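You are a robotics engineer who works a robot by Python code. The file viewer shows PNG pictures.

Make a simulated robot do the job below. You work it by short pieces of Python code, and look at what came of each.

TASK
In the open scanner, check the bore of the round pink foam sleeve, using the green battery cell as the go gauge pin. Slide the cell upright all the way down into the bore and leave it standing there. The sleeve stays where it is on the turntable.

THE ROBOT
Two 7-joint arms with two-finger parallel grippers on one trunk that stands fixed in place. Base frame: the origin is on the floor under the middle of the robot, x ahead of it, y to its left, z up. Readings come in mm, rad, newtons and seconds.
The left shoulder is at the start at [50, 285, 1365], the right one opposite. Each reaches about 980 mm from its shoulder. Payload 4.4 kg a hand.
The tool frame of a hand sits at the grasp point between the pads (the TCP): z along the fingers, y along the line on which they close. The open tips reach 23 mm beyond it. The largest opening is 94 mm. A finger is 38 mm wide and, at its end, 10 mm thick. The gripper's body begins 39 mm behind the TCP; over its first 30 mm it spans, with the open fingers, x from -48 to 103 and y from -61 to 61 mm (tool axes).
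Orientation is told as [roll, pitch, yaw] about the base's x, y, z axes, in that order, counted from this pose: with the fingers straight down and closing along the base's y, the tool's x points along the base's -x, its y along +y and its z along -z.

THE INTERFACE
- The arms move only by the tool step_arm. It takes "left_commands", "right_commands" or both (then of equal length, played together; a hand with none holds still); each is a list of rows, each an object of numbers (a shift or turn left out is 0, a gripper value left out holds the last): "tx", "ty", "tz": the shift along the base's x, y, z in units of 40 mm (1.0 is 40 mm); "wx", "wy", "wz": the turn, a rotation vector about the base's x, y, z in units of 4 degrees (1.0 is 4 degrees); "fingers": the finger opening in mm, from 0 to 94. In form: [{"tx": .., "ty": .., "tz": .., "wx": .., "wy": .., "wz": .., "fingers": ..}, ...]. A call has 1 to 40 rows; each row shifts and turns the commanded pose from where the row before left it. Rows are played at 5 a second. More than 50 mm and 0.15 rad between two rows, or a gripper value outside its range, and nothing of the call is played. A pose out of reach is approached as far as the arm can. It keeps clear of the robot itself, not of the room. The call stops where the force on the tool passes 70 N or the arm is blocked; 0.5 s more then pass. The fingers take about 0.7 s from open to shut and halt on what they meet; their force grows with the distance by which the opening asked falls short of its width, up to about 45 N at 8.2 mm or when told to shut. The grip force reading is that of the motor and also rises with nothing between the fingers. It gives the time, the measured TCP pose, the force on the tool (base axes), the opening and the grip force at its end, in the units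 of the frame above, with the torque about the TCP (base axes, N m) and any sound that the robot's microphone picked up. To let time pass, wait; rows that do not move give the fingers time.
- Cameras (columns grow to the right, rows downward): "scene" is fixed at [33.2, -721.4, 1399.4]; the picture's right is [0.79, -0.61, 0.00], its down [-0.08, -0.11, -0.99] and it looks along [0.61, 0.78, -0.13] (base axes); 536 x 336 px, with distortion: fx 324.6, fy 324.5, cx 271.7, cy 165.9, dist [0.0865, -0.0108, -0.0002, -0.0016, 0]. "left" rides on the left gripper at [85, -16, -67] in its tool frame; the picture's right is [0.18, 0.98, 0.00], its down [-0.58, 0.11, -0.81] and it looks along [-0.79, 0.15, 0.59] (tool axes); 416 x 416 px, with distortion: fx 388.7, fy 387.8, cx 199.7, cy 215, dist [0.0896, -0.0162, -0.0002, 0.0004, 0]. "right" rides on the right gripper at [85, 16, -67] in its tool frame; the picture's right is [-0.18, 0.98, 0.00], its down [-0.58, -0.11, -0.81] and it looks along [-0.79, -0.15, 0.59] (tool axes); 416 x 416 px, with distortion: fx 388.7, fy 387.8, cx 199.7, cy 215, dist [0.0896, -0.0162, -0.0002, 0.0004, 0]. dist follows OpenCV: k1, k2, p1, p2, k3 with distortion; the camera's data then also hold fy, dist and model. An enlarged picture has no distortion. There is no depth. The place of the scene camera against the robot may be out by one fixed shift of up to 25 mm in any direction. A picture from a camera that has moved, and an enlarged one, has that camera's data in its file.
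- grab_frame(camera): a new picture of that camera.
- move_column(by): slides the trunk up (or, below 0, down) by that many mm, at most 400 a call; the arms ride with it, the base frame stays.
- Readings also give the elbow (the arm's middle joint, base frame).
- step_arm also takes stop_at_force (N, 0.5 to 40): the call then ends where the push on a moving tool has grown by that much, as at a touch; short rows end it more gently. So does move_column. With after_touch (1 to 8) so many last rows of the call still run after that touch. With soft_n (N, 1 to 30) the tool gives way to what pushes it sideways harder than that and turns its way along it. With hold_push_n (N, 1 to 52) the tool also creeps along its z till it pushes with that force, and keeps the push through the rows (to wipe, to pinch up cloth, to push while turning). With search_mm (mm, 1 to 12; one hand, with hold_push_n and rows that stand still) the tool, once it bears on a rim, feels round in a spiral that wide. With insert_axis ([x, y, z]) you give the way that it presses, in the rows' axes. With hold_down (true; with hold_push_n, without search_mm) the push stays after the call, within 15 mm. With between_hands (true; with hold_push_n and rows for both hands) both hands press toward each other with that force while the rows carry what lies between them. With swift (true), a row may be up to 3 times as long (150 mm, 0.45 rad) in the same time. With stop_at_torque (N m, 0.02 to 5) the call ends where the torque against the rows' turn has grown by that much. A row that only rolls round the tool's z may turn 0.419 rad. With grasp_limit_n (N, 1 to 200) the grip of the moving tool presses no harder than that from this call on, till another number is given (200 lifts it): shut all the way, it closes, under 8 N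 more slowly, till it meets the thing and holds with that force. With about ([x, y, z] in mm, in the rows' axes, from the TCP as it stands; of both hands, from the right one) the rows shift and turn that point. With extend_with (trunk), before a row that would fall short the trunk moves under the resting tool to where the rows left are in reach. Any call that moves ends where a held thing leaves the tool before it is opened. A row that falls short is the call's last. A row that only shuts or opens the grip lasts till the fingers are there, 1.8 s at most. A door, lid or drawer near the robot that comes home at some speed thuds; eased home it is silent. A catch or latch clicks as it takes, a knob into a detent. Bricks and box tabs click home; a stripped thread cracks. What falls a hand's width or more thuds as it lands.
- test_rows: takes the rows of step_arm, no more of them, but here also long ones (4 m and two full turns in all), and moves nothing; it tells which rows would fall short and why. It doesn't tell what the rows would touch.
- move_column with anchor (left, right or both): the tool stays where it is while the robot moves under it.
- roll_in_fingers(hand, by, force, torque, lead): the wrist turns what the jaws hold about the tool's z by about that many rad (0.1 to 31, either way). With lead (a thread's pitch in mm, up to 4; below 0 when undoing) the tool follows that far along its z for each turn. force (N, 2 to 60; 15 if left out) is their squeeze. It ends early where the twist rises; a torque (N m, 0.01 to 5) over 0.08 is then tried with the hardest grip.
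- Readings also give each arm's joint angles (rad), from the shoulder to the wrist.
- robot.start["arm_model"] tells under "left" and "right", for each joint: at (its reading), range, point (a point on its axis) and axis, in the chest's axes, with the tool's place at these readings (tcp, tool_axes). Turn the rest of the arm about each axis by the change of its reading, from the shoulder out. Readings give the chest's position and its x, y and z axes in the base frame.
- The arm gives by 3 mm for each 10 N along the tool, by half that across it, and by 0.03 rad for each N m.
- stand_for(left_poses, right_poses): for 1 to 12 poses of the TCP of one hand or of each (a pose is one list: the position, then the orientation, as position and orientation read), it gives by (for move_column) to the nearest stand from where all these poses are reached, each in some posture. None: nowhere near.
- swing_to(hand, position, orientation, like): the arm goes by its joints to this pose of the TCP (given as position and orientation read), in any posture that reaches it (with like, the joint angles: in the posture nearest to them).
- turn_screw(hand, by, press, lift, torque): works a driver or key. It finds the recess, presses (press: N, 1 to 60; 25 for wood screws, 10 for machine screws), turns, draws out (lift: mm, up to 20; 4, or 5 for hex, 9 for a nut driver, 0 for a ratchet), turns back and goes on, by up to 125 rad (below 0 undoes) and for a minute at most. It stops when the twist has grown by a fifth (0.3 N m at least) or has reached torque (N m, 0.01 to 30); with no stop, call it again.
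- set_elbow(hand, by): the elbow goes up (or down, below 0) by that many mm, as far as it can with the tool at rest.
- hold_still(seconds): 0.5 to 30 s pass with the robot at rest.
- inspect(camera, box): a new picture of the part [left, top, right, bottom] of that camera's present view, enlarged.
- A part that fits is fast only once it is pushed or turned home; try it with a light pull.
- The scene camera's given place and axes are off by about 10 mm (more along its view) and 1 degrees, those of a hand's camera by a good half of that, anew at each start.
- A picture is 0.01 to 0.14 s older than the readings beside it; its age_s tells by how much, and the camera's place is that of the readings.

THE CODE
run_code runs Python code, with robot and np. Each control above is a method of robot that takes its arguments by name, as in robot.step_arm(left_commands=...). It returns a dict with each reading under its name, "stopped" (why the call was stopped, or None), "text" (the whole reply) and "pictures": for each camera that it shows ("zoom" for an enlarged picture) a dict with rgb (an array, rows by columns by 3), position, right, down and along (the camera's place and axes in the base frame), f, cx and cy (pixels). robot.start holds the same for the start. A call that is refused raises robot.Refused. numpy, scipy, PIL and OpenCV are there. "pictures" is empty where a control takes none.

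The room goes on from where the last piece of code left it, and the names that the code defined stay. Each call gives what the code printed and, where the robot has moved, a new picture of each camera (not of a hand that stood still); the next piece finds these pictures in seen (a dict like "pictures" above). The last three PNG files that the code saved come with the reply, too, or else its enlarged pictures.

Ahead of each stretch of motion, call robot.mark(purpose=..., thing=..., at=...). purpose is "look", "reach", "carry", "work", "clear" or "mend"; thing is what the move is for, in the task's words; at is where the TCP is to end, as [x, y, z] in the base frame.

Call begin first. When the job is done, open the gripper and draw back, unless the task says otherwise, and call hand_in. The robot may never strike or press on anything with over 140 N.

Request:
begin()

```text
The code runs in /workdir/runs/start0.
t: 0.0
left_position: [351.8, 49.2, 1616.4]
left_orientation: [-0.002, -0.001, 0.0]
left_contact_force: [0.7, 0.2, 1.4]
left_torque: [-0.01, -0.02, -0.01]
left_opening: 94.0
left_finger_force: 0.2
left_joint angles: [2.843, 0.344, -1.977, 1.733, 2.731, -1.6, 1.138]
left_elbow: [176.7, 407.9, 1746.3]
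right_position: [376.8, -212.9, 1454.8]
right_orientation: [0.002, 0.0, -0.001]
right_contact_force: [-0.1, -0.2, -0.3]
right_torque: [0.0, -0.04, 0.02]
right_opening: 94.0
right_finger_force: 0.1
right_joint angles: [1.775, 0.785, -1.049, 2.168, -1.033, 2.011, -1.595]
right_elbow: [350.1, -572.5, 1439.2]
trunk travel left (down, up): [-444.0, 119.0]
chest position: [-0.6, 0.3, 1365.0]
chest axes: [[1.0, -0.0002, 0.0], [0.0002, 1.0, 0.0], [0.0, 0.0, 1.0]]
at 0 s; pictures: scene, right, left
```

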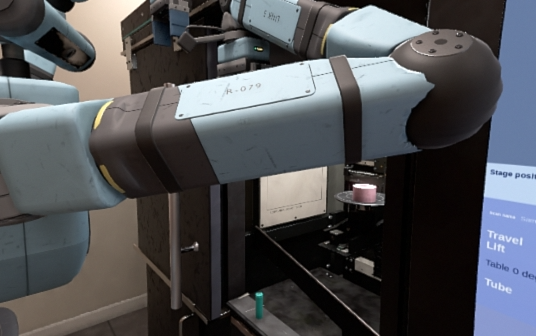

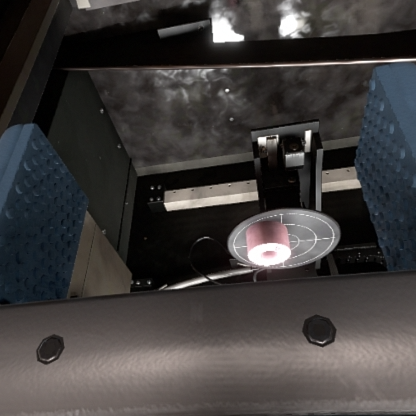

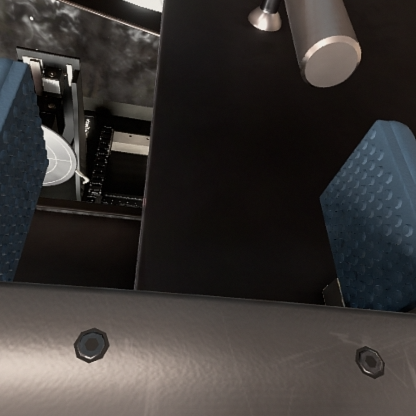

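```python
from PIL import Image
import cv2
print(robot.start.keys())
for k,p in robot.start['pictures'].items():
    print(k,{a:b for a,b in p.items() if a!='rgb'})
print(robot.start['arm_model'])
def save(p,name,s=1):
    im=Image.fromarray(p['rgb'])
    if s!=1: im=im.resize((int(im.width*s),int(im.height*s)),Image.LANCZOS)
    im.save(name)
z1=robot.inspect(camera='scene',box=[200,130,460,336])['pictures']['zoom']
z2=robot.inspect(camera='scene',box=[225,275,305,336])['pictures']['zoom']
z3=robot.inspect(camera='scene',box=[325,165,405,225])['pictures']['zoom']
for z in (z1,z2,z3): print({a:b for a,b in z.items() if a!='rgb'},z['rgb'].shape)
```

```text
dict_keys(['stopped', 'text', 't', 'left_position', 'left_orientation', 'left_contact_force', 'left_torque', 'left_opening', 'left_finger_force', 'left_joint angles', 'left_elbow', 'right_position', 'right_orientation', 'right_contact_force', 'right_torque', 'right_opening', 'right_finger_force', 'right_joint angles', 'right_elbow', 'trunk travel left (down, up)', 'chest position', 'chest axes', 'pictures', 'arm_model'])
scene {'position': array([  33.2, -721.4, 1399.4]), 'right': array([ 0.7904, -0.6126,  0.    ]), 'down': array([-0.0816, -0.1053, -0.9911]), 'along': array([ 0.6071,  0.7834, -0.1333]), 'f': 324.6, 'cx': 271.7, 'cy': 165.9, 'fy': 324.5, 'dist': array([ 0.0865, -0.0108, -0.0002, -0.0016,  0.    ]), 'model': 'radial', 'age_s': 0.022}
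right {'position': array([ 293. , -196.4, 1523.7]), 'right': array([0.1849, 0.9827, 0.0014]), 'down': array([ 0.582 , -0.1107,  0.8056]), 'along': array([ 0.7919, -0.1481, -0.5923]), 'f': 388.7, 'cx': 199.7, 'cy': 215.0, 'fy': 387.8, 'dist': array([ 0.0896, -0.0162, -0.0002,  0.0004,  0.    ]), 'model': 'radial', 'age_s': 0.036}
left {'position': array([ 264.4,   35. , 1683.9]), 'right': array([-0.1861,  0.9825, -0.002 ]), 'down': array([0.5795, 0.1114, 0.8073]), 'along': array([ 0.7934,  0.1492, -0.5901]), 'f': 388.7, 'cx': 199.7, 'cy': 215.0, 'fy': 387.8, 'dist': array([ 0.0896, -0.0162, -0.0002,  0.0004,  0.    ]), 'model': 'radial', 'age_s': 0.05}
{'left': {'at': [2.84332, 0.34435, -1.97833, 1.73381, 2.73161, -1.60082, 1.13813], 'range': [[-1.15192, 2.96706], [-0.40143, 2.56563], [-2.56563, 2.56563], [0.03491, 2.51327], [-2.86234, 2.86234], [-2.00713, 2.00713], [-3.00197, 3.00197]], 'point': [[50.0, 209.4, 0.0], [50.0, 285.0, 0.0], [84.9, 327.5, 113.4], [175.6, 409.5, 381.5], [236.2, 297.2, 403.8], [350.1, 50.4, 412.3], [350.2, 50.3, 357.3]], 'axis': [[0.0, -1.0, 0.0], [-0.9558, 0.0, 0.2939], [-0.2767, -0.3376, -0.8997], [0.8382, 0.3731, -0.3978], [-0.4188, 0.9075, -0.0313], [-0.908, -0.419, -0.0007], [-0.0012, 0.001, 1.0]], 'slides': [False, False, False, False, False, False, False], 'tcp': [350.3, 50.2, 250.3], 'tool_axes': [[-1.0, 0.0004, -0.0012], [0.0004, 1.0, -0.001], [0.0012, -0.001, -1.0]]}, 'right': {'at': [1.77535, 0.7861, -1.04824, 2.1684, -1.03254, 2.00992, -1.59506], 'range': [[-1.15192, 2.96706], [-0.40143, 2.56563], [-2.56563, 2.56563], [0.03491, 2.51327], [-2.86234, 2.86234], [-2.00713, 2.00713], [-3.00197, 3.00197]], 'point': [[50.0, -209.4, 0.0], [50.0, -285.0, 0.0], [137.2, -374.2, 18.1], [350.6, -569.9, 72.6], [370.6, -459.0, 136.4], [376.9, -213.0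, 252.3], [376.9, -212.9, 197.3]], 'axis': [[0.0, -1.0, 0.0], [0.2032, 0.0, -0.9791], [0.6919, -0.7076, 0.1436], [-0.5219, -0.3527, 0.7767], [0.0231, 0.9043, 0.4262], [-0.9997, 0.0256, 0.0], [0.0, 0.0012, -1.0]], 'slides': [False, False, False, False, False, False, False], 'tcp': [376.9, -212.8, 90.3], 'tool_axes': [[-1.0, 0.0012, 0.0], [0.0012, 1.0, 0.0012], [0.0, 0.0012, -1.0]]}}
{'position': array([  33.2, -721.4, 1399.4]), 'right': array([ 0.7904, -0.6126,  0.    ]), 'down': array([-0.0816, -0.1053, -0.9911]), 'along': array([ 0.6071,  0.7834, -0.1333]), 'f': 533.0, 'cx': 175.5, 'cy': 58.8, 'age_s': 0.022} (332, 536, 3)
{'position': array([  33.2, -721.4, 1399.4]), 'right': array([ 0.7904, -0.6126,  0.    ]), 'down': array([-0.0816, -0.1053, -0.9911]), 'along': array([ 0.6071,  0.7834, -0.1333]), 'f': 1836.0, 'cx': 304.8, 'cy': -610.4, 'age_s': 0.022} (332, 536, 3)
{'position': array([  33.2, -721.4, 1399.4]), 'right': array([ 0.7904, -0.6126,  0.    ]), 'down': array([-0.0816, -0.1053, -0.9911]), 'along': array([ 0.6071,  0.7834, -0.1333]), 'f': 1803.8, 'cx': -245.5, 'cy': 4.8, 'age_s': 0.022} (332, 536, 3)
at 0 s; pictures: 002_zoom.png, 003_zoom.png, 004_zoom.png
```

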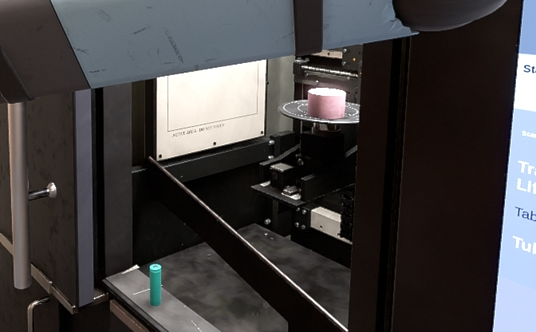

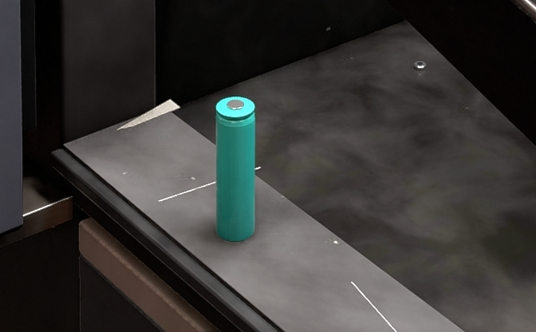

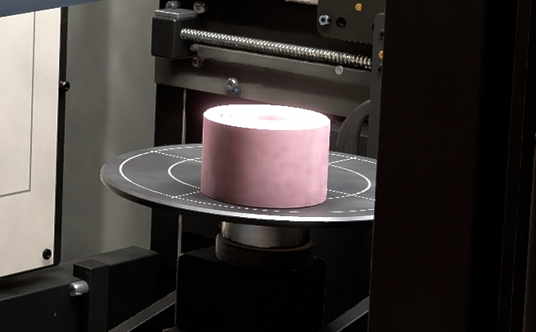

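```python
S0=robot.start['pictures']
zs_cell=z2; zs_slv=z3
z4=robot.inspect(camera='right',box=[220,185,350,295])['pictures']['zoom']
z5=robot.inspect(camera='right',box=[0,0,416,416])['pictures']['zoom']
z6=robot.inspect(camera='scene',box=[0,0,536,336])['pictures']['zoom']
for z in (z4,z5,z6): print({a:b for a,b in z.items() if a!='rgb'},z['rgb'].shape)
def gam(p,name,s=2,g=0.55):
    a=(255*(p['rgb']/255.)**g).astype(np.uint8)
    im=Image.fromarray(a); im=im.resize((int(im.width*s),int(im.height*s)),Image.LANCZOS); im.save(name)
save(z4,'a.png',2); gam(z5,'b.png'); gam(z6,'c.png')
```

```text
{'position': array([ 293. , -196.4, 1523.7]), 'right': array([0.1849, 0.9827, 0.0014]), 'down': array([ 0.582 , -0.1107,  0.8056]), 'along': array([ 0.7919, -0.1481, -0.5923]), 'f': 1261.7, 'cx': -65.6, 'cy': 127.1, 'age_s': 0.036} (416, 416, 3)
{'position': array([ 293. , -196.4, 1523.7]), 'right': array([0.1849, 0.9827, 0.0014]), 'down': array([ 0.582 , -0.1107,  0.8056]), 'along': array([ 0.7919, -0.1481, -0.5923]), 'f': 396.9, 'cx': 200.1, 'cy': 214.5, 'age_s': 0.036} (416, 416, 3)
{'position': array([  33.2, -721.4, 1399.4]), 'right': array([ 0.7904, -0.6126,  0.    ]), 'down': array([-0.0816, -0.1053, -0.9911]), 'along': array([ 0.6071,  0.7834, -0.1333]), 'f': 327.3, 'cx': 270.4, 'cy': 163.7, 'age_s': 0.022} (332, 536, 3)
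at 0 s; pictures: a.png, b.png, c.png
```

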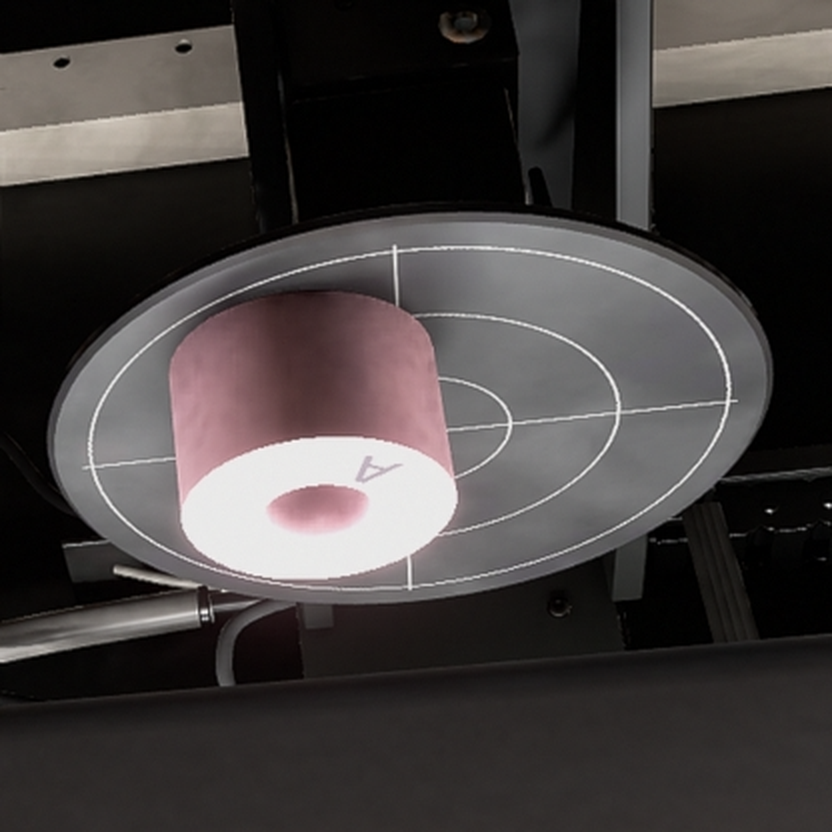

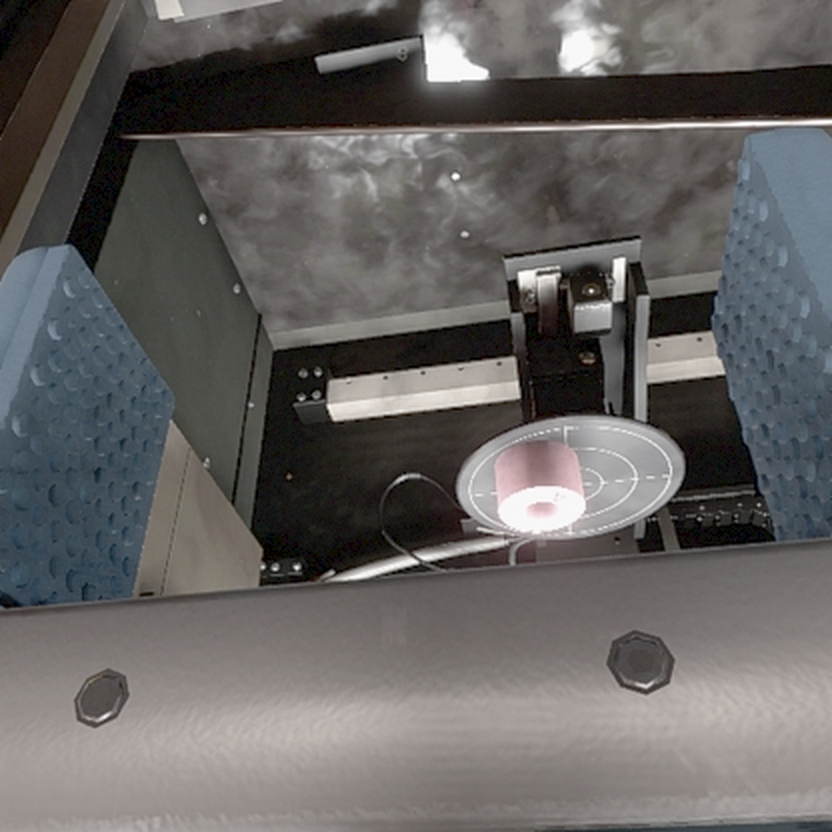

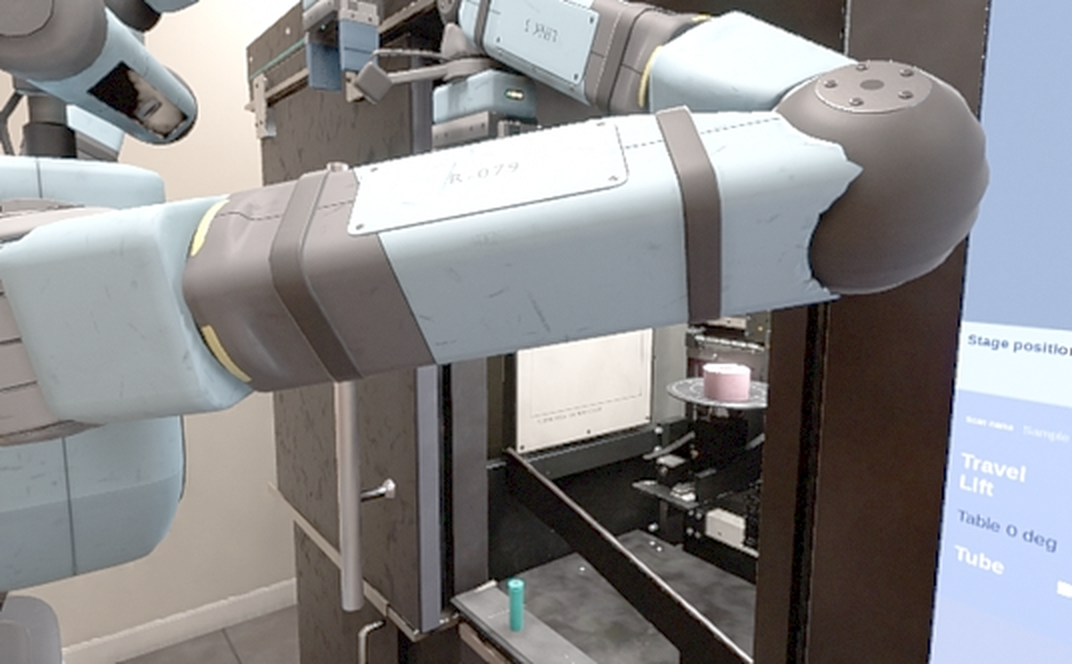

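```python
def ray(p,u,v):
    if 'dist' in p and p.get('dist') is not None:
        K=np.array([[p['f'],0,p['cx']],[0,p.get('fy',p['f']),p['cy']],[0,0,1]])
        x,y=cv2.undistortPoints(np.array([[[u,v]]],float),K,np.array(p['dist']))[0,0]
    else:
        x=(u-p['cx'])/p['f']; y=(v-p['cy'])/p['f']
    d=np.array(p['along'])+x*np.array(p['right'])+y*np.array(p['down'])
    return np.array(p['position'],float), d/np.linalg.norm(d)
def proj(p,X):
    X=np.atleast_2d(np.array(X,float))-p['position']
    z=X@p['along']; x=X@p['right']/z; y=X@p['down']/z
    if 'dist' in p and p.get('dist') is not None:
        k1,k2,p1,p2,k3=p['dist']; r=x*x+y*y; s=1+k1*r+k2*r*r+k3*r**3
        x,y=x*s+2*p1*x*y+p2*(r+2*x*x), y*s+p1*(r+2*y*y)+2*p2*x*y
    return np.c_[p['cx']+p['f']*x,p['cy']+p.get('fy',p['f'])*y]
def tri(*rs):
    A=np.zeros((3,3));b=np.zeros(3)
    for o,d in rs:
        M=np.eye(3)-np.outer(d,d);A+=M;b+=M@o
    X=np.linalg.solve(A,b)
    return X,[np.linalg.norm(np.cross(X-o,d)) for o,d in rs]
def hit(r,ax,val):
    o,d=r; return o+d*(val-o[ax])/d[ax]
np.set_printoptions(precision=3,suppress=True)
X,e=tri(ray(z4,159,254.5),ray(zs_slv,267,116.5)); print(X,e)
D=(X-z4['position'])@z4['along']; print('OD',138*D/z4['f'],'bore',52*D/z4['f'])
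D2=(X-zs_slv['position'])@zs_slv['along']; print(D2,128*D2/zs_slv['f'], 77*D2/zs_slv['f'])
# cell
rt=ray(zs_cell,235.5,105);rb=ray(zs_cell,236,233)
for x in (480,500,520,540,560,580):
    print(hit(rt,0,x),hit(rb,0,x), 38.5*((hit(rt,0,x)-rt[0])@zs_cell['along'])/zs_cell['f'])
z7=robot.inspect(camera='left',box=[0,0,416,416])['pictures']['zoom']
z8=robot.inspect(camera='left',box=[0,0,220,220])['pictures']['zoom']
z9=robot.inspect(camera='right',box=[0,0,200,200])['pictures']['zoom']
gam(z7,'a.png');gam(z8,'b.png');gam(z9,'c.png')
```

```text
[ 779.538 -184.037 1232.294] [np.float64(9.552606354993989), np.float64(9.552606354993765)]
OD 60.81960169280659 bore 22.917531072651762
896.3474144143388 63.60598128674763 38.26297311780912
[480.    -94.378 973.886] [480.    -94.235 912.402] 17.177837262849287
[500.    -66.311 954.839] [500.    -66.161 890.603] 17.946764624659913
[520.    -38.244 935.792] [520.    -38.087 868.803] 18.71569198647053
[540.    -10.177 916.745] [540.    -10.014 847.004] 19.48461934828115
[560.     17.891 897.698] [560.     18.06  825.205] 20.253546710091772
[580.     45.958 878.651] [580.     46.133 803.405] 21.022474071902394
at 0 s; pictures: a.png, b.png, c.png
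```

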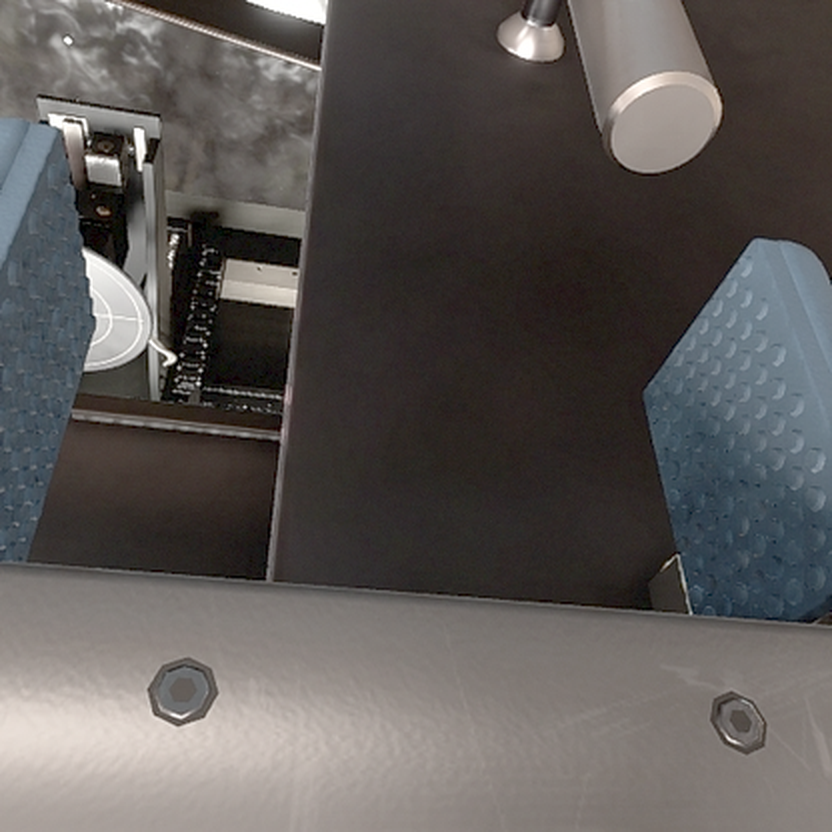

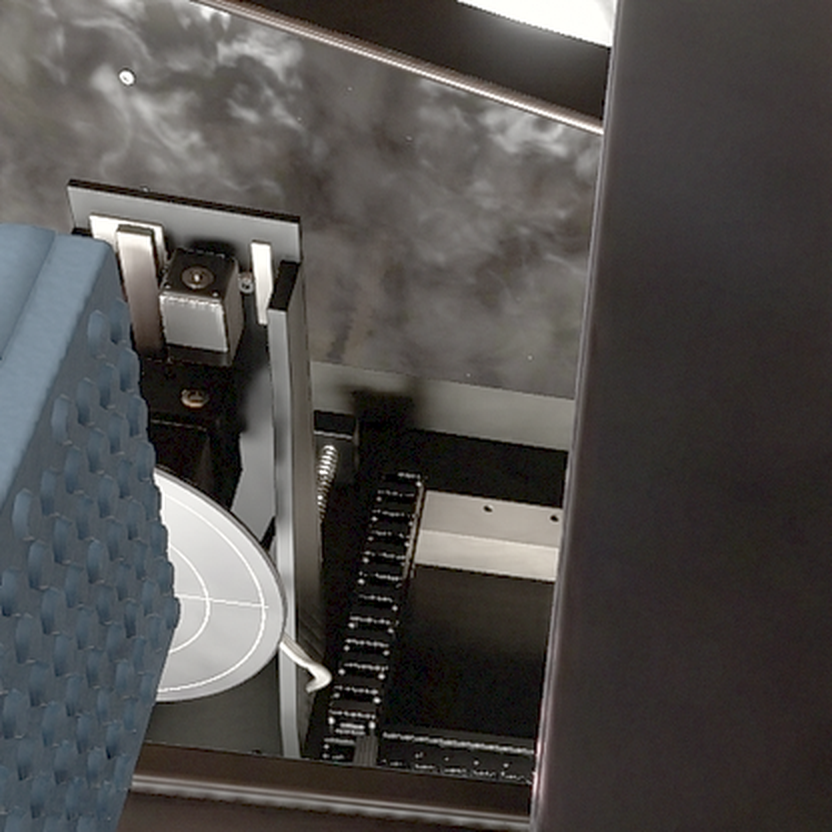

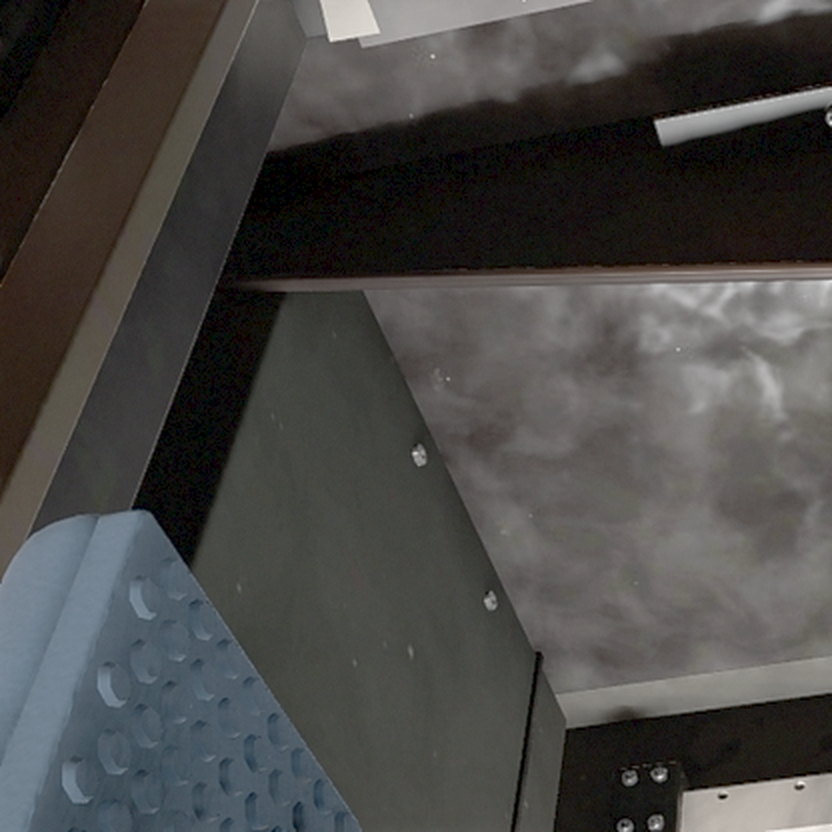

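```python
def plane(p,a,b):
    o,d1=ray(p,*a);_,d2=ray(p,*b);n=np.cross(d1,d2);return o,n/np.linalg.norm(n)
def hitp(r,pl):
    o,d=r;q,n=pl;return o+d*((q-o)@n)/(d@n)
pl=plane(z5,(60,68),(416,62))
print('bar',hitp(ray(z6,255,225),pl),hitp(ray(z6,376,330),pl))
pls=plane(z6,(255,225),(376,330))
print('bar',hitp(ray(z5,60,68),pls),hitp(ray(z5,416,62),pls))
print('bar L',hitp(ray(z7,55,1),pls),hitp(ray(z7,160,33),pls))
# top of opening
for x in (470,500,530,560,600):
    print('top',hit(ray(z7,40,197),0,x),hit(ray(z7,140,207),0,x),hit(ray(z7,40,209),0,x),hit(ray(z7,140,219),0,x))
# door edge in left cam
for x in (420,450,480):
    print('door',hit(ray(z7,162,0),0,x),hit(ray(z7,134,288),0,x))
# right jamb: right cam lines / scene lines
for a,b in [((152,20),(68,250)),((127,2),(18,262)),((113,2),(0,262)),((74,2),(0,140))]:
    plj=plane(z9,a,b)
    print('jamb', plj[1],[hitp(ray(z6,u,250),plj) for u in (381,395,400)])
# tape at sill corner
for z in (870,885,900):
    print('sill',hit(ray(z9,165,20),2,z),hit(ray(z9,181,24),2,z),hit(ray(z9,295,1),2,z),'|',hit(ray(zs_cell,65,145),2,z),hit(ray(zs_cell,176,110),2,z),hit(ray(zs_cell,455,330),2,z),hit(ray(zs_cell,280,330),2,z),hit(ray(zs_cell,407,22),2,z))
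za=robot.inspect(camera='scene',box=[130,170,330,336])['pictures']['zoom']
zb=robot.inspect(camera='scene',box=[110,0,310,125])['pictures']['zoom']
zc=robot.inspect(camera='scene',box=[280,140,480,336])['pictures']['zoom']
gam(za,'a.png');gam(zb,'b.png');gam(zc,'c.png')
```

```text
bar [ 703.834  236.863 1013.771] [ 704.91  -285.751  878.114]
bar [ 705.48  -562.385  806.308] [704.183  67.323 969.762]
bar L [ 652.655 -155.634  960.921] [ 644.696   34.3   1017.361]
top [ 470.     -26.474 1531.48 ] [ 470.      34.574 1530.441] [ 470.     -24.417 1540.416] [ 470.      35.419 1539.747]
top [ 500.     -35.443 1509.24 ] [ 500.      34.512 1508.049] [ 500.     -33.087 1519.48 ] [ 500.      35.481 1518.713]
top [ 530.     -44.413 1487.   ] [ 530.      34.45  1485.657] [ 530.     -41.757 1498.544] [ 530.      35.542 1497.679]
top [ 560.     -53.383 1464.76 ] [ 560.      34.388 1463.265] [ 560.     -50.426 1477.607] [ 560.      35.603 1476.645]
top [ 600.     -65.343 1435.106] [ 600.      34.305 1433.409] [ 600.     -61.986 1449.692] [ 600.      35.685 1448.6  ]
door [ 420.      33.338 1363.315] [ 420.      36.036 1610.373]
door [ 450.      33.018 1301.505] [ 450.      36.236 1596.197]
door [ 480.      32.698 1239.695] [ 480.      36.435 1582.021]
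jamb [-0.678 -0.735  0.004] [array([ 520.295, -407.993, 1173.967]), array([ 537.735, -424.066, 1174.802]), array([ 543.932, -429.778, 1175.098])]
jamb [-0.72  -0.694  0.001] [array([ 505.371, -417.595, 1180.874]), array([ 521.062, -433.892, 1182.224]), array([ 526.618, -439.664, 1182.702])]
jamb [-0.734 -0.68   0.003] [array([ 499.73 , -421.225, 1183.485]), array([ 514.856, -437.549, 1184.986]), array([ 520.207, -443.324, 1185.517])]
jamb [-0.789 -0.614 -0.013] [array([ 482.205, -432.501, 1191.596]), array([ 495.139, -449.169, 1193.763]), array([ 499.693, -455.038, 1194.527])]
sill [ 574.758 -448.215  870.   ] [ 580.024 -437.161  870.   ] [ 579.737 -343.636  870.   ] | [493.344  80.99  870.   ] [560.016  74.509 870.   ] [ 553.534 -160.276  870.   ] [ 491.307 -112.047  870.   ] [728.009  73.828 870.   ]
sill [ 568.292 -442.436  885.   ] [ 573.438 -431.636  885.   ] [ 573.157 -340.257  885.   ] | [480.306  58.255 885.   ] [545.089  51.958 885.   ] [ 538.791 -176.175  885.   ] [ 478.327 -129.313  885.   ] [708.322  51.296 885.   ]
sill [ 561.827 -436.658  900.   ] [ 566.852 -426.112  900.   ] [ 566.578 -336.879  900.   ] | [467.268  35.52  900.   ] [530.162  29.407 900.   ] [ 524.048 -192.074  900.   ] [ 465.347 -146.578  900.   ] [688.636  28.764 900.   ]
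at 0 s; pictures: a.png, b.png, c.png
```

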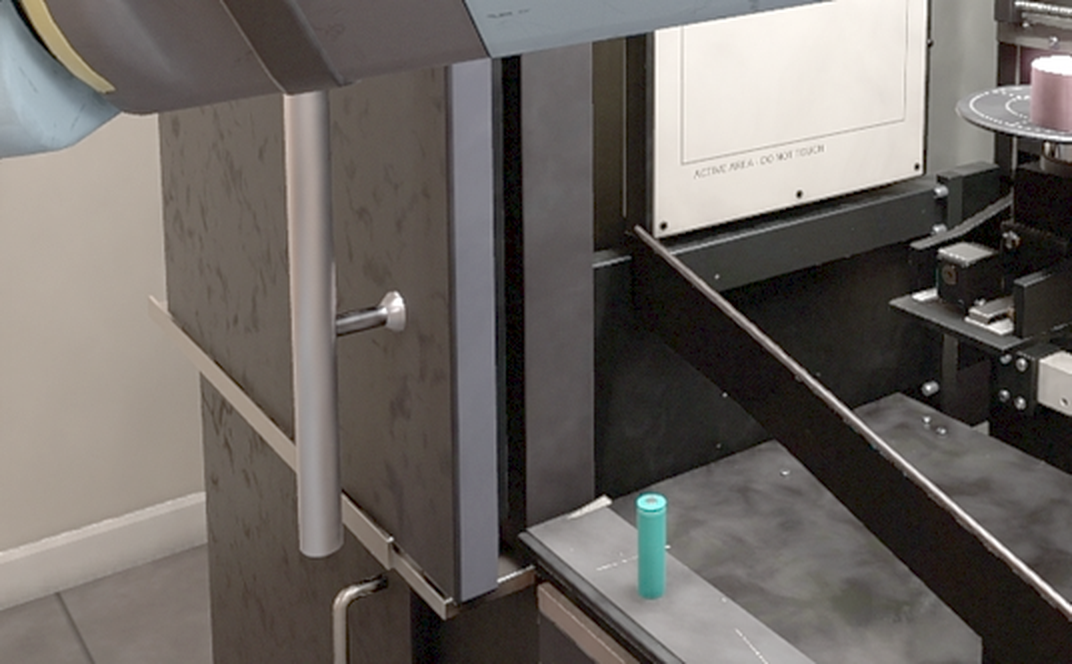

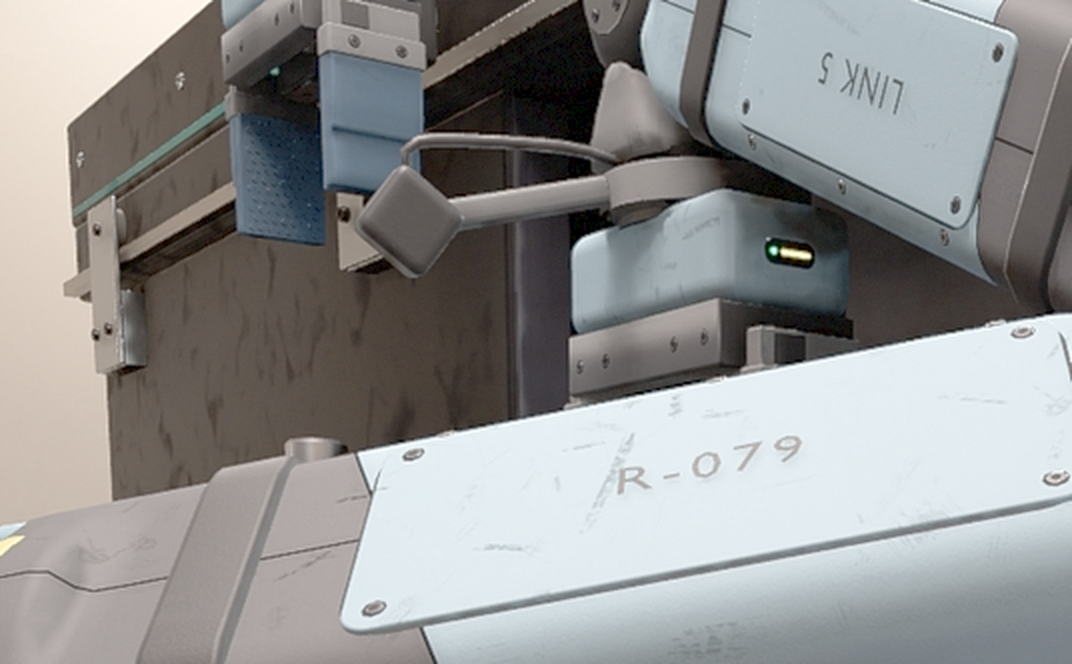

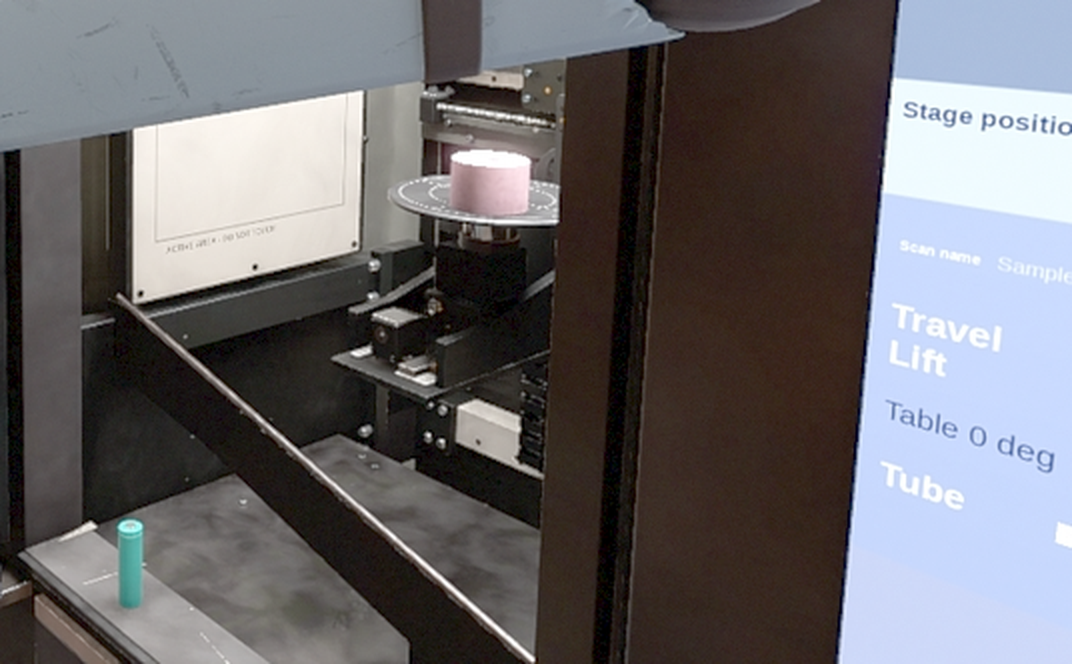

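```python
from scipy.spatial.transform import Rotation as Ro, Slerp
from scipy.optimize import least_squares
AM=robot.start['arm_model']['right']
R0=np.diag([-1.,1,-1])
def rpy2R(o): return Ro.from_euler('xyz',o).as_matrix()@R0
def R2rpy(R): return Ro.from_matrix(R@R0.T).as_euler('xyz')
def fk(q,chest=(-0.6,0.3,1365.)):
    R=np.eye(3);t=np.zeros(3);pts=[]
    for i in range(7):
        p=np.array(AM['point'][i]);a=np.array(AM['axis'][i]);a=a/np.linalg.norm(a)
        pts.append(R@p+t+chest)
        Ri=Ro.from_rotvec(a*(q[i]-AM['at'][i])).as_matrix()
        t=t+R@(p-Ri@p);R=R@Ri
    return R@np.array(AM['tcp'])+t+chest, R@np.array(AM['tool_axes']).T, np.array(pts)
lo,hi=np.array(AM['range']).T
def Rgrasp(yaw,dip,up=True):
    y,d=np.radians([yaw,dip])
    z=np.array([np.cos(y)*np.cos(d),np.sin(y)*np.cos(d),-np.sin(d)])
    x=np.array([np.cos(y)*np.sin(d),np.sin(y)*np.sin(d),np.cos(d)])*(1 if up else -1)
    return np.c_[x,np.cross(z,x),z]
def ik(P,R,q0,w=3.):
    def f(q):
        p,r,_=fk(q);return np.r_[p-P,300*Ro.from_matrix(r@R.T).as_rotvec(),w*(q-q0)]
    s=least_squares(f,np.clip(q0,lo+1e-3,hi-1e-3),bounds=(lo,hi));return s.x,np.linalg.norm(s.fun[:6])
q0=np.array(robot.start['right_joint angles'])
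rng=np.random.default_rng(0)
for name,P,R in [('cell',[505,-60,950],Rgrasp(25,15)),('slv',[780,-184,1262],Rgrasp(10,15))]:
    print(name,R2rpy(R))
    for k in range(8):
        q,e=ik(np.array(P),R,q0 if k==0 else rng.uniform(lo,hi))
        if e<2: print(q,round(e,2),fk(q)[2][3])
# handle
pl=plane(z6,(173,195),(176,300))
print('handle top',hitp(ray(z7,331,62),pl), hitp(ray(z7,265,20),plane(z6,(195,200),(196.5,300))))
print('door edge', hitp(ray(za,226,150),plane(z7,(162,0),(134,288))), hitp(ray(za,248,150),plane(z7,(162,0),(134,288))))
```

```text
cell [ 0.     1.309 -2.705]
[-0.278 -0.401 -0.097  1.891 -2.587  0.567 -1.018] 0.18 [ -37.148 -118.793  988.458]
[ 1.473  0.188 -2.566  1.891 -0.4   -1.392 -0.702] 0.17 [ 460.375 -352.563 1307.616]
[-0.177 -0.006 -0.396  1.891  0.063 -0.424  3.002] 0.13 [  -6.219 -274.569  948.343]
[-0.225 -0.14  -0.29   1.891 -2.862  0.45  -0.489] 0.18 [ -24.267 -220.586  956.023]
[-0.278 -0.401 -0.097  1.891 -2.587  0.567 -1.018] 0.19 [ -37.184 -118.794  988.466]
[ 0.158  0.432 -0.903  1.891 -0.592 -0.601 -2.108] 0.06 [ 122.629 -446.185  983.74 ]
slv [ 0.     1.309 -2.967]
[ 1.665  0.655 -1.848  1.656  0.204 -0.785 -1.511] 0.14 [ 393.312 -525.113 1391.929]
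handle top [ 354.168  110.857 1525.121] [ 418.6    117.177 1366.464]
door edge [ 410.962   30.153 1081.34 ] [ 443.189   30.45  1073.642]
at 0 s; pictures: none, as the robot has not moved
```

```python
Rg=Rgrasp(28,15)
Ppre=np.array([410,-115,1000.])
qp,e=ik(Ppre,Rg,np.array([0.3,0.55,-1.0,2.1,-0.6,-0.6,-2.0]));print(qp,e)
def mkrows(poses,P,R,fingers=None):
    rows=[]
    for i,(p,r) in enumerate(poses):
        d=(np.array(p)-P)/40;w=np.degrees(Ro.from_matrix(r@R.T).as_rotvec())/4
        row=dict(tx=float(d[0]),ty=float(d[1]),tz=float(d[2]),wx=float(w[0]),wy=float(w[1]),wz=float(w[2]))
        if fingers is not None: row['fingers']=float(fingers[i] if hasattr(fingers,'__len__') else fingers)
        rows.append(row);P,R=np.array(p),r
    return rows
for s in np.linspace(0,1,11):
    p,r,pts=fk(q0+(qp-q0)*s);print(round(s,1),p.round(),r[:,2].round(2),r[:,0].round(2),pts[3].round(),pts[5].round())
Pc=np.array(robot.start['right_position']);Rc=rpy2R(robot.start['right_orientation'])
poses=[fk(q0+(qp-q0)*s)[:2] for s in np.linspace(0,1,31)[1:]]
print(robot.test_rows(right_commands=mkrows(poses,Pc,Rc))['text'])
sl=Slerp([0,1],Ro.from_matrix([Rc,Rg]))
poses=[(Pc+(Ppre-Pc)*s,sl(s).as_matrix()) for s in np.linspace(0,1,31)[1:]]
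t=robot.test_rows(right_commands=mkrows(poses,Pc,Rc));print(t)
print(robot.stand_for(right_poses=[[505,-60,950,*map(float,R2rpy(Rg))],[780,-184,1262,*map(float,R2rpy(Rgrasp(10,15)))]])['text'])
```

```text
[ 0.103  0.715 -1.008  2.211 -0.645 -0.709 -1.975] 0.010150220138483768
0.0 [ 376. -212. 1455.] [-0. -0. -1.] [-1.  0.  0.] [ 350. -569. 1438.] [ 377. -212. 1617.]
0.1 [ 380. -166. 1407.] [-0.19  0.27 -0.94] [-0.98 -0.06  0.18] [ 360. -567. 1387.] [ 411. -210. 1560.]
0.2 [ 380. -124. 1371.] [-0.34  0.51 -0.78] [-0.93 -0.12  0.34] [ 361. -565. 1334.] [ 436. -207. 1498.]
0.3 [ 382.  -88. 1344.] [-0.42  0.72 -0.55] [-0.87 -0.15  0.47] [ 354. -563. 1282.] [ 451. -205. 1433.]
0.4 [ 391.  -60. 1322.] [-0.39  0.88 -0.28] [-0.79 -0.17  0.59] [ 338. -561. 1232.] [ 454. -202. 1368.]
0.5 [ 407.  -43. 1297.] [-0.25  0.97 -0.03] [-0.7  -0.16  0.69] [ 313. -558. 1185.] [ 447. -200. 1302.]
0.6 [ 427.  -37. 1262.] [-0.02  0.99  0.14] [-0.59 -0.12  0.8 ] [ 281. -556. 1142.] [ 430. -197. 1239.]
0.7 [ 446.  -43. 1214.] [0.26 0.94 0.21] [-0.44 -0.07  0.89] [ 241. -554. 1105.] [ 403. -195. 1181.]
0.8 [ 454.  -58. 1151.] [0.54 0.83 0.15] [-0.26 -0.01  0.97] [ 196. -552. 1075.] [ 367. -193. 1127.]
0.9 [ 444.  -83. 1078.] [ 0.75  0.66 -0.02] [-0.03  0.06  1.  ] [ 147. -549. 1053.] [ 323. -191. 1081.]
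1.0 [ 410. -115. 1000.] [ 0.85  0.45 -0.26] [0.23 0.12 0.97] [  94. -547. 1039.] [ 272. -188. 1042.]
every row is in reach
{'stopped': None, 'text': 'every row is in reach', 'every row is in reach': '', 'pictures': {}}
by: 0.0
at 0 s; pictures: scene
```

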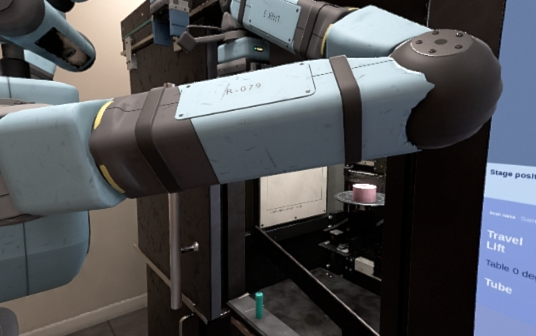

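```python
def sim(poses,q,every=3):
    for i,(p,r) in enumerate(poses):
        q,e=ik(p,r,q,w=3.)
        if i%every==every-1 or i==len(poses)-1:
            pts=fk(q)[2];print(i,np.round(p),r[:,2].round(2),q.round(2),round(e,1),'el',pts[3].round(),'wr',pts[5].round(),'cam',(p+r@[85,16,-67]).round())
    return q
print(np.degrees(Ro.from_matrix(Rg@Rc.T).magnitude()))
qq=sim(poses,q0)
```

```text
157.75527819593182
2 [ 380. -203. 1409.] [-0.02  0.17 -0.99] [ 1.67  0.86 -1.06  2.24 -1.09  1.81 -1.43] 0.0 el [ 334. -592. 1403.] wr [ 384. -231. 1569.] cam [ 302. -181. 1483.]
5 [ 383. -193. 1364.] [-0.01  0.33 -0.94] [ 1.56  0.94 -1.08  2.31 -1.18  1.59 -1.27] 0.0 el [ 312. -613. 1370.] wr [ 385. -247. 1517.] cam [ 314. -168. 1444.]
8 [ 387. -184. 1318.] [ 0.04  0.48 -0.88] [ 1.43  1.01 -1.1   2.37 -1.31  1.36 -1.1 ] 0.0 el [ 285. -632. 1340.] wr [ 380. -262. 1460.] cam [ 326. -158. 1406.]
11 [ 390. -174. 1273.] [ 0.13  0.6  -0.79] [ 1.29  1.08 -1.14  2.43 -1.5   1.13 -0.91] 0.0 el [ 258. -646. 1314.] wr [ 370. -271. 1401.] cam [ 338. -151. 1367.]
14 [ 393. -164. 1227.] [ 0.23  0.69 -0.69] [ 1.13  1.11 -1.19  2.47 -1.77  0.9  -0.66] 0.0 el [ 235. -654. 1286.] wr [ 355. -275. 1339.] cam [ 350. -147. 1326.]
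17 [ 397. -154. 1182.] [ 0.36  0.73 -0.58] [ 0.92  1.11 -1.19  2.49 -2.15  0.74 -0.32] 0.0 el [ 216. -652. 1248.] wr [ 338. -272. 1276.] cam [ 360. -146. 1285.]
20 [ 400. -144. 1136.] [ 0.5   0.72 -0.48] [ 0.62  1.04 -1.09  2.47 -2.58  0.67  0.03] 0.0 el [ 189. -639. 1186.] wr [ 320. -261. 1214.] cam [ 369. -146. 1241.]
23 [ 403. -135. 1091.] [ 0.63  0.67 -0.39] [ 0.17  0.85 -0.8   2.41 -2.86  0.68  0.14] 0.1 el [ 113. -590. 1083.] wr [ 301. -244. 1154.] cam [ 375. -147. 1196.]
26 [ 407. -125. 1045.] [ 0.75  0.58 -0.31] [-0.24  0.42 -0.46  2.32 -2.86  0.65 -0.18] 0.0 el [ -25. -447.  984.] wr [ 285. -219. 1096.] cam [ 379. -148. 1149.]
29 [ 410. -115. 1000.] [ 0.85  0.45 -0.26] [-0.42  0.09 -0.33  2.21 -2.86  0.51 -0.34] 0.0 el [-102. -314.  974.] wr [ 272. -188. 1042.] cam [ 380. -149. 1099.]
at 0 s; pictures: none, as the robot has not moved
```

```python
def boxd(p,lo_,hi_): return np.linalg.norm(np.maximum(0,np.maximum(np.array(lo_)-p,p-np.array(hi_))),axis=-1)
OB={'door':([412,30,850],[450,700,1700]),'lintel':([475,-900,1500],[560,700,2000]),'rail':([430,-500,1640],[480,700,1800]),'rj':([475,-1200,0],[560,-410,2000]),'lj':([475,40,0],[560,900,2000]),'sill':([465,-900,0],[1200,900,895]),'handle':([340,95,900],[370,125,1530])}
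hp=np.array([[x,y,z] for x in (-19,19) for y in (-58,58) for z in (23,-39)]+[[x,y,z] for x in (-48,48) for y in (-61,61) for z in (-39,-100)]+[[103,y,z] for y in (-5,35) for z in (-45,-90)])
def clear(qs):
    out={k:[999,999] for k in OB}
    for q in qs:
        p,r,pts=fk(q);H=p+hp@r.T;A=np.linspace(pts[3],pts[5],12)
        for k,(a,b) in OB.items():
            out[k][0]=min(out[k][0],int(boxd(H,a,b).min()));out[k][1]=min(out[k][1],int(boxd(A,a,b).min()-55))
    return out
for Pp,yaw in [([410,-115,1000],28),([400,-125,1080],28),([390,-130,1100],28),([390,-115,1100],20)]:
  for seed in ([0.1,0.7,-1.0,2.3,-0.6,-0.7,-2.0],[0.6,1.0,-1.4,2.3,-0.5,-1,-1.6],[0.0,0.4,-0.6,2.3,-0.6,-0.7,-2.3]):
    q,e=ik(np.array(Pp),Rgrasp(yaw,15),np.array(seed))
    print(Pp,yaw,q.round(2),fk(q)[2][3].round(),clear([q0+(q-q0)*s for s in np.linspace(0,1,41)]))
```

```text
[410, -115, 1000] 28 [ 0.09  0.71 -0.99  2.21 -0.64 -0.7  -1.99] [  89. -545. 1037.] {'door': [30, 170], 'lintel': [23, -16], 'rail': [85, 2], 'rj': [145, 22], 'lj': [49, 186], 'sill': [81, 178], 'handle': [100, 231]}
[410, -115, 1000] 28 [ 0.53  0.82 -1.49  2.21 -0.74 -0.93 -1.62] [ 204. -578. 1106.] {'door': [27, 165], 'lintel': [19, -15], 'rail': [85, 2], 'rj': [145, 23], 'lj': [41, 180], 'sill': [81, 178], 'handle': [94, 228]}
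[410, -115, 1000] 28 [-0.11  0.57 -0.75  2.21 -0.48 -0.58 -2.31] [  23. -500. 1005.] {'door': [27, 165], 'lintel': [29, -15], 'rail': [85, 2], 'rj': [145, 21], 'lj': [55, 181], 'sill': [81, 178], 'handle': [97, 228]}
[400, -125, 1080] 28 [ 0.18  0.77 -0.99  2.4  -0.46 -0.86 -2.1 ] [ 115. -566. 1059.] {'door': [41, 176], 'lintel': [35, -1], 'rail': [85, 3], 'rj': [145, 32], 'lj': [69, 194], 'sill': [162, 246], 'handle': [101, 239]}
[400, -125, 1080] 28 [ 0.62  0.88 -1.46  2.4  -0.56 -1.02 -1.74] [ 215. -596. 1136.] {'door': [33, 172], 'lintel': [31, 0], 'rail': [85, 3], 'rj': [145, 35], 'lj': [55, 189], 'sill': [162, 246], 'handle': [97, 236]}
[400, -125, 1080] 28 [-0.04  0.63 -0.75  2.4  -0.33 -0.77 -2.39] [  50. -522. 1018.] {'door': [41, 172], 'lintel': [36, 0], 'rail': [85, 3], 'rj': [145, 30], 'lj': [78, 189], 'sill': [162, 239], 'handle': [99, 236]}
[390, -130, 1100] 28 [ 0.18  0.79 -0.99  2.46 -0.43 -0.9  -2.12] [ 116. -572. 1066.] {'door': [44, 179], 'lintel': [38, 3], 'rail': [85, 3], 'rj': [145, 35], 'lj': [77, 197], 'sill': [183, 264], 'handle': [103, 243]}
[390, -130, 1100] 28 [ 0.63  0.9  -1.46  2.46 -0.53 -1.05 -1.77] [ 214. -602. 1144.] {'door': [35, 175], 'lintel': [34, 4], 'rail': [85, 3], 'rj': [145, 38], 'lj': [64, 193], 'sill': [183, 267], 'handle': [100, 239]}
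[390, -130, 1100] 28 [-0.04  0.65 -0.75  2.46 -0.31 -0.82 -2.4 ] [  51. -528. 1022.] {'door': [50, 174], 'lintel': [38, 4], 'rail': [85, 3], 'rj': [145, 33], 'lj': [87, 192], 'sill': [183, 242], 'handle': [102, 239]}
[390, -115, 1100] 20 [ 0.13  0.65 -0.98  2.45 -0.54 -1.05 -2.15] [ 105. -526. 1025.] {'door': [26, 156], 'lintel': [38, 4], 'rail': [85, 3], 'rj': [145, 32], 'lj': [62, 179], 'sill': [184, 238], 'handle': [78, 213]}
[390, -115, 1100] 20 [ 0.59  0.78 -1.45  2.45 -0.57 -1.26 -1.79] [ 226. -567. 1108.] {'door': [17, 153], 'lintel': [34, 5], 'rail': [85, 3], 'rj': [145, 35], 'lj': [46, 177], 'sill': [184, 261], 'handle': [74, 211]}
[390, -115, 1100] 20 [-0.1   0.49 -0.74  2.45 -0.46 -0.93 -2.43] [  27. -469.  988.] {'door': [26, 149], 'lintel': [37, 4], 'rail': [85, 3], 'rj': [145, 31], 'lj': [73, 173], 'sill': [184, 218], 'handle': [76, 208]}
at 0 s; pictures: none, as the robot has not moved
```

```python
Ppre=np.array([400,-122,1070.]);Rg=Rgrasp(28,15)
qpre,e=ik(Ppre,Rg,np.array([0.0,0.6,-0.8,2.4,-0.35,-0.8,-2.3]))
Rm=fk(q0+(qpre-q0)*0.18)[1];Pm=np.array([355,-175,1290.])
def ease(n,a=0.25):
    t=(np.arange(n)+.5)/n; v=np.minimum(1,np.minimum(t,1-t)/a); v=np.maximum(v,0.15); return np.cumsum(v)/v.sum()
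def line(P0,R0_,P1,R1,n,a=0.25):
    sl=Slerp([0,1],Ro.from_matrix([R0_,R1]))
    return [(P0+(np.array(P1)-P0)*s,sl(min(s,1)).as_matrix()) for s in ease(n,a)]
poses=line(Pc,Rc,Pm,Rm,7,0.15)
qm=sim(poses,q0,2)
print(robot.test_rows(right_commands=mkrows(poses,Pc,Rc,60))['text'])
print(qpre,clear([qm+(qpre-qm)*s for s in np.linspace(0,1,41)]))
for s in np.linspace(0,1,6):
    p,r,pts=fk(qm+(qpre-qm)*s);print(round(s,1),p.round(),r[:,2].round(2),pts[3].round(),pts[5].round())
```

```text
1 [ 371. -204. 1414.] [-0.09  0.13 -0.99] [ 1.66  0.83 -1.03  2.22 -1.03  1.87 -1.64] 0.0 el [ 343. -583. 1400.] wr [ 386. -225. 1574.] cam [ 292. -200. 1490.]
3 [ 364. -191. 1359.] [-0.21  0.3  -0.93] [ 1.48  0.89 -1.03  2.28 -1.03  1.68 -1.73] 0.0 el [ 327. -600. 1350.] wr [ 399. -239. 1509.] cam [ 295. -205. 1442.]
5 [ 357. -178. 1303.] [-0.34  0.45 -0.83] [ 1.29  0.93 -1.04  2.3  -1.04  1.51 -1.87] 0.0 el [ 305. -612. 1303.] wr [ 411. -250. 1437.] cam [ 299. -211. 1390.]
6 [ 355. -175. 1290.] [-0.37  0.48 -0.8 ] [ 1.25  0.94 -1.04  2.3  -1.04  1.47 -1.91] 0.0 el [ 300. -614. 1292.] wr [ 414. -252. 1419.] cam [ 300. -212. 1377.]
every row is in reach
[-0.017  0.652 -0.798  2.38  -0.383 -0.764 -2.32 ] {'door': [55, 193], 'lintel': [119, 45], 'rail': [239, 166], 'rj': [150, 50], 'lj': [96, 221], 'sill': [152, 240], 'handle': [112, 243]}
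0.0 [ 355. -175. 1290.] [-0.37  0.48 -0.8 ] [ 300. -614. 1292.] [ 414. -252. 1419.]
0.2 [ 339. -105. 1284.] [-0.44  0.82 -0.37] [ 289. -599. 1222.] [ 410. -237. 1344.]
0.4 [ 354.  -67. 1286.] [-0.23  0.97  0.08] [ 258. -583. 1154.] [ 391. -224. 1273.]
0.6 [ 393.  -62. 1260.] [0.21 0.93 0.31] [ 207. -565. 1095.] [ 358. -212. 1209.]
0.8 [ 421.  -85. 1183.] [0.66 0.73 0.18] [ 139. -547. 1049.] [ 314. -203. 1155.]
1.0 [ 400. -122. 1070.] [ 0.85  0.45 -0.26] [  58. -528. 1022.] [ 262. -195. 1112.]
at 0 s; pictures: scene
```

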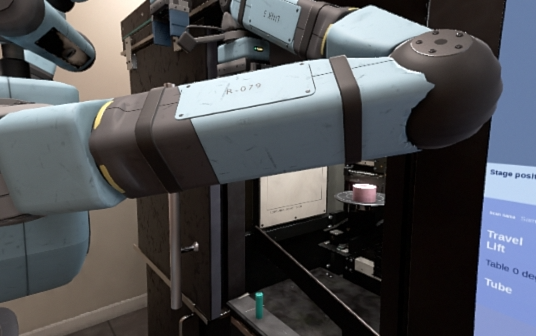

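```python
def st(r):
    global Pc,Rc,qc,last
    last=r;Pc=np.array(r['right_position'],float);Rc=rpy2R(r['right_orientation']);qc=np.array(r['right_joint angles'])
    print('t',r['t'],'stop',r['stopped'],'P',Pc,'rpy',r['right_orientation'],'F',r['right_contact_force'],'T',r['right_torque'],'open',r['right_opening'],r['right_finger_force'],'q',qc,'el',r['right_elbow'],'chest',r.get('chest position'))
robot.mark(purpose='reach',thing='green battery cell',at=[505,-60,950])
st(robot.step_arm(right_commands=mkrows(poses,Pc,Rc,60)))
c=clear([qc+(qpre-qc)*s for s in np.linspace(0,1,11)]);print(c)
if last['stopped'] is None and min(min(v) for v in c.values())>30:
    st(robot.swing_to(hand='right',position=Ppre.tolist(),orientation=R2rpy(Rg).tolist(),like=qpre.tolist()))
    print(last['text'])
```

```text
t 1.9 stop None P [ 353.4 -174.5 1291.2] rpy [0.58, 0.296, 0.228] F [0.3, -0.5, -0.1] T [0.02, 0.01, 0.01] open 59.8 0.0 q [ 1.349  0.974 -1.152  2.309 -1.007  1.414 -1.937] el [297.5, -622.6, 1316.1] chest [-0.7, 0.3, 1364.8]
{'door': [53, 190], 'lintel': [119, 46], 'rail': [239, 165], 'rj': [150, 52], 'lj': [94, 218], 'sill': [152, 240], 'handle': [110, 242]}
t 5.4 stop None P [ 400.2 -122.3 1070. ] rpy [-0.006, 1.31, -2.657] F [1.1, -0.3, 0.3] T [0.01, 0.01, 0.03] open 59.8 0.0 q [ 0.372  0.834 -1.225  2.381 -0.552 -0.925 -1.892] el [164.1, -585.9, 1090.7] chest [-0.7, 0.3, 1365.2]
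t: 5.4
left_position: [351.7, 49.3, 1616.5]
left_orientation: [-0.002, -0.001, 0.0]
left_contact_force: [-0.9, -0.3, -0.3]
left_torque: [0.01, -0.01, 0.0]
left_opening: 94.0
left_finger_force: 0.1
left_joint angles: [2.84, 0.346, -1.976, 1.735, 2.73, -1.6, 1.14]
left_elbow: [176.9, 411.2, 1748.2]
right_position: [400.2, -122.3, 1070.0]
right_orientation: [-0.006, 1.31, -2.657]
right_contact_force: [1.1, -0.3, 0.3]
right_torque: [0.01, 0.01, 0.03]
right_opening: 59.8
right_finger_force: 0.0
right_joint angles: [0.372, 0.834, -1.225, 2.381, -0.552, -0.925, -1.892]
right_elbow: [164.1, -585.9, 1090.7]
trunk travel left (down, up): [-444.0, 119.0]
chest position: [-0.7, 0.3, 1365.2]
chest axes: [[1.0, 0.0, 0.0001], [0.0, 1.0, 0.0], [-0.0001, 0.0, 1.0]]
at 5 s; pictures: scene, right
```

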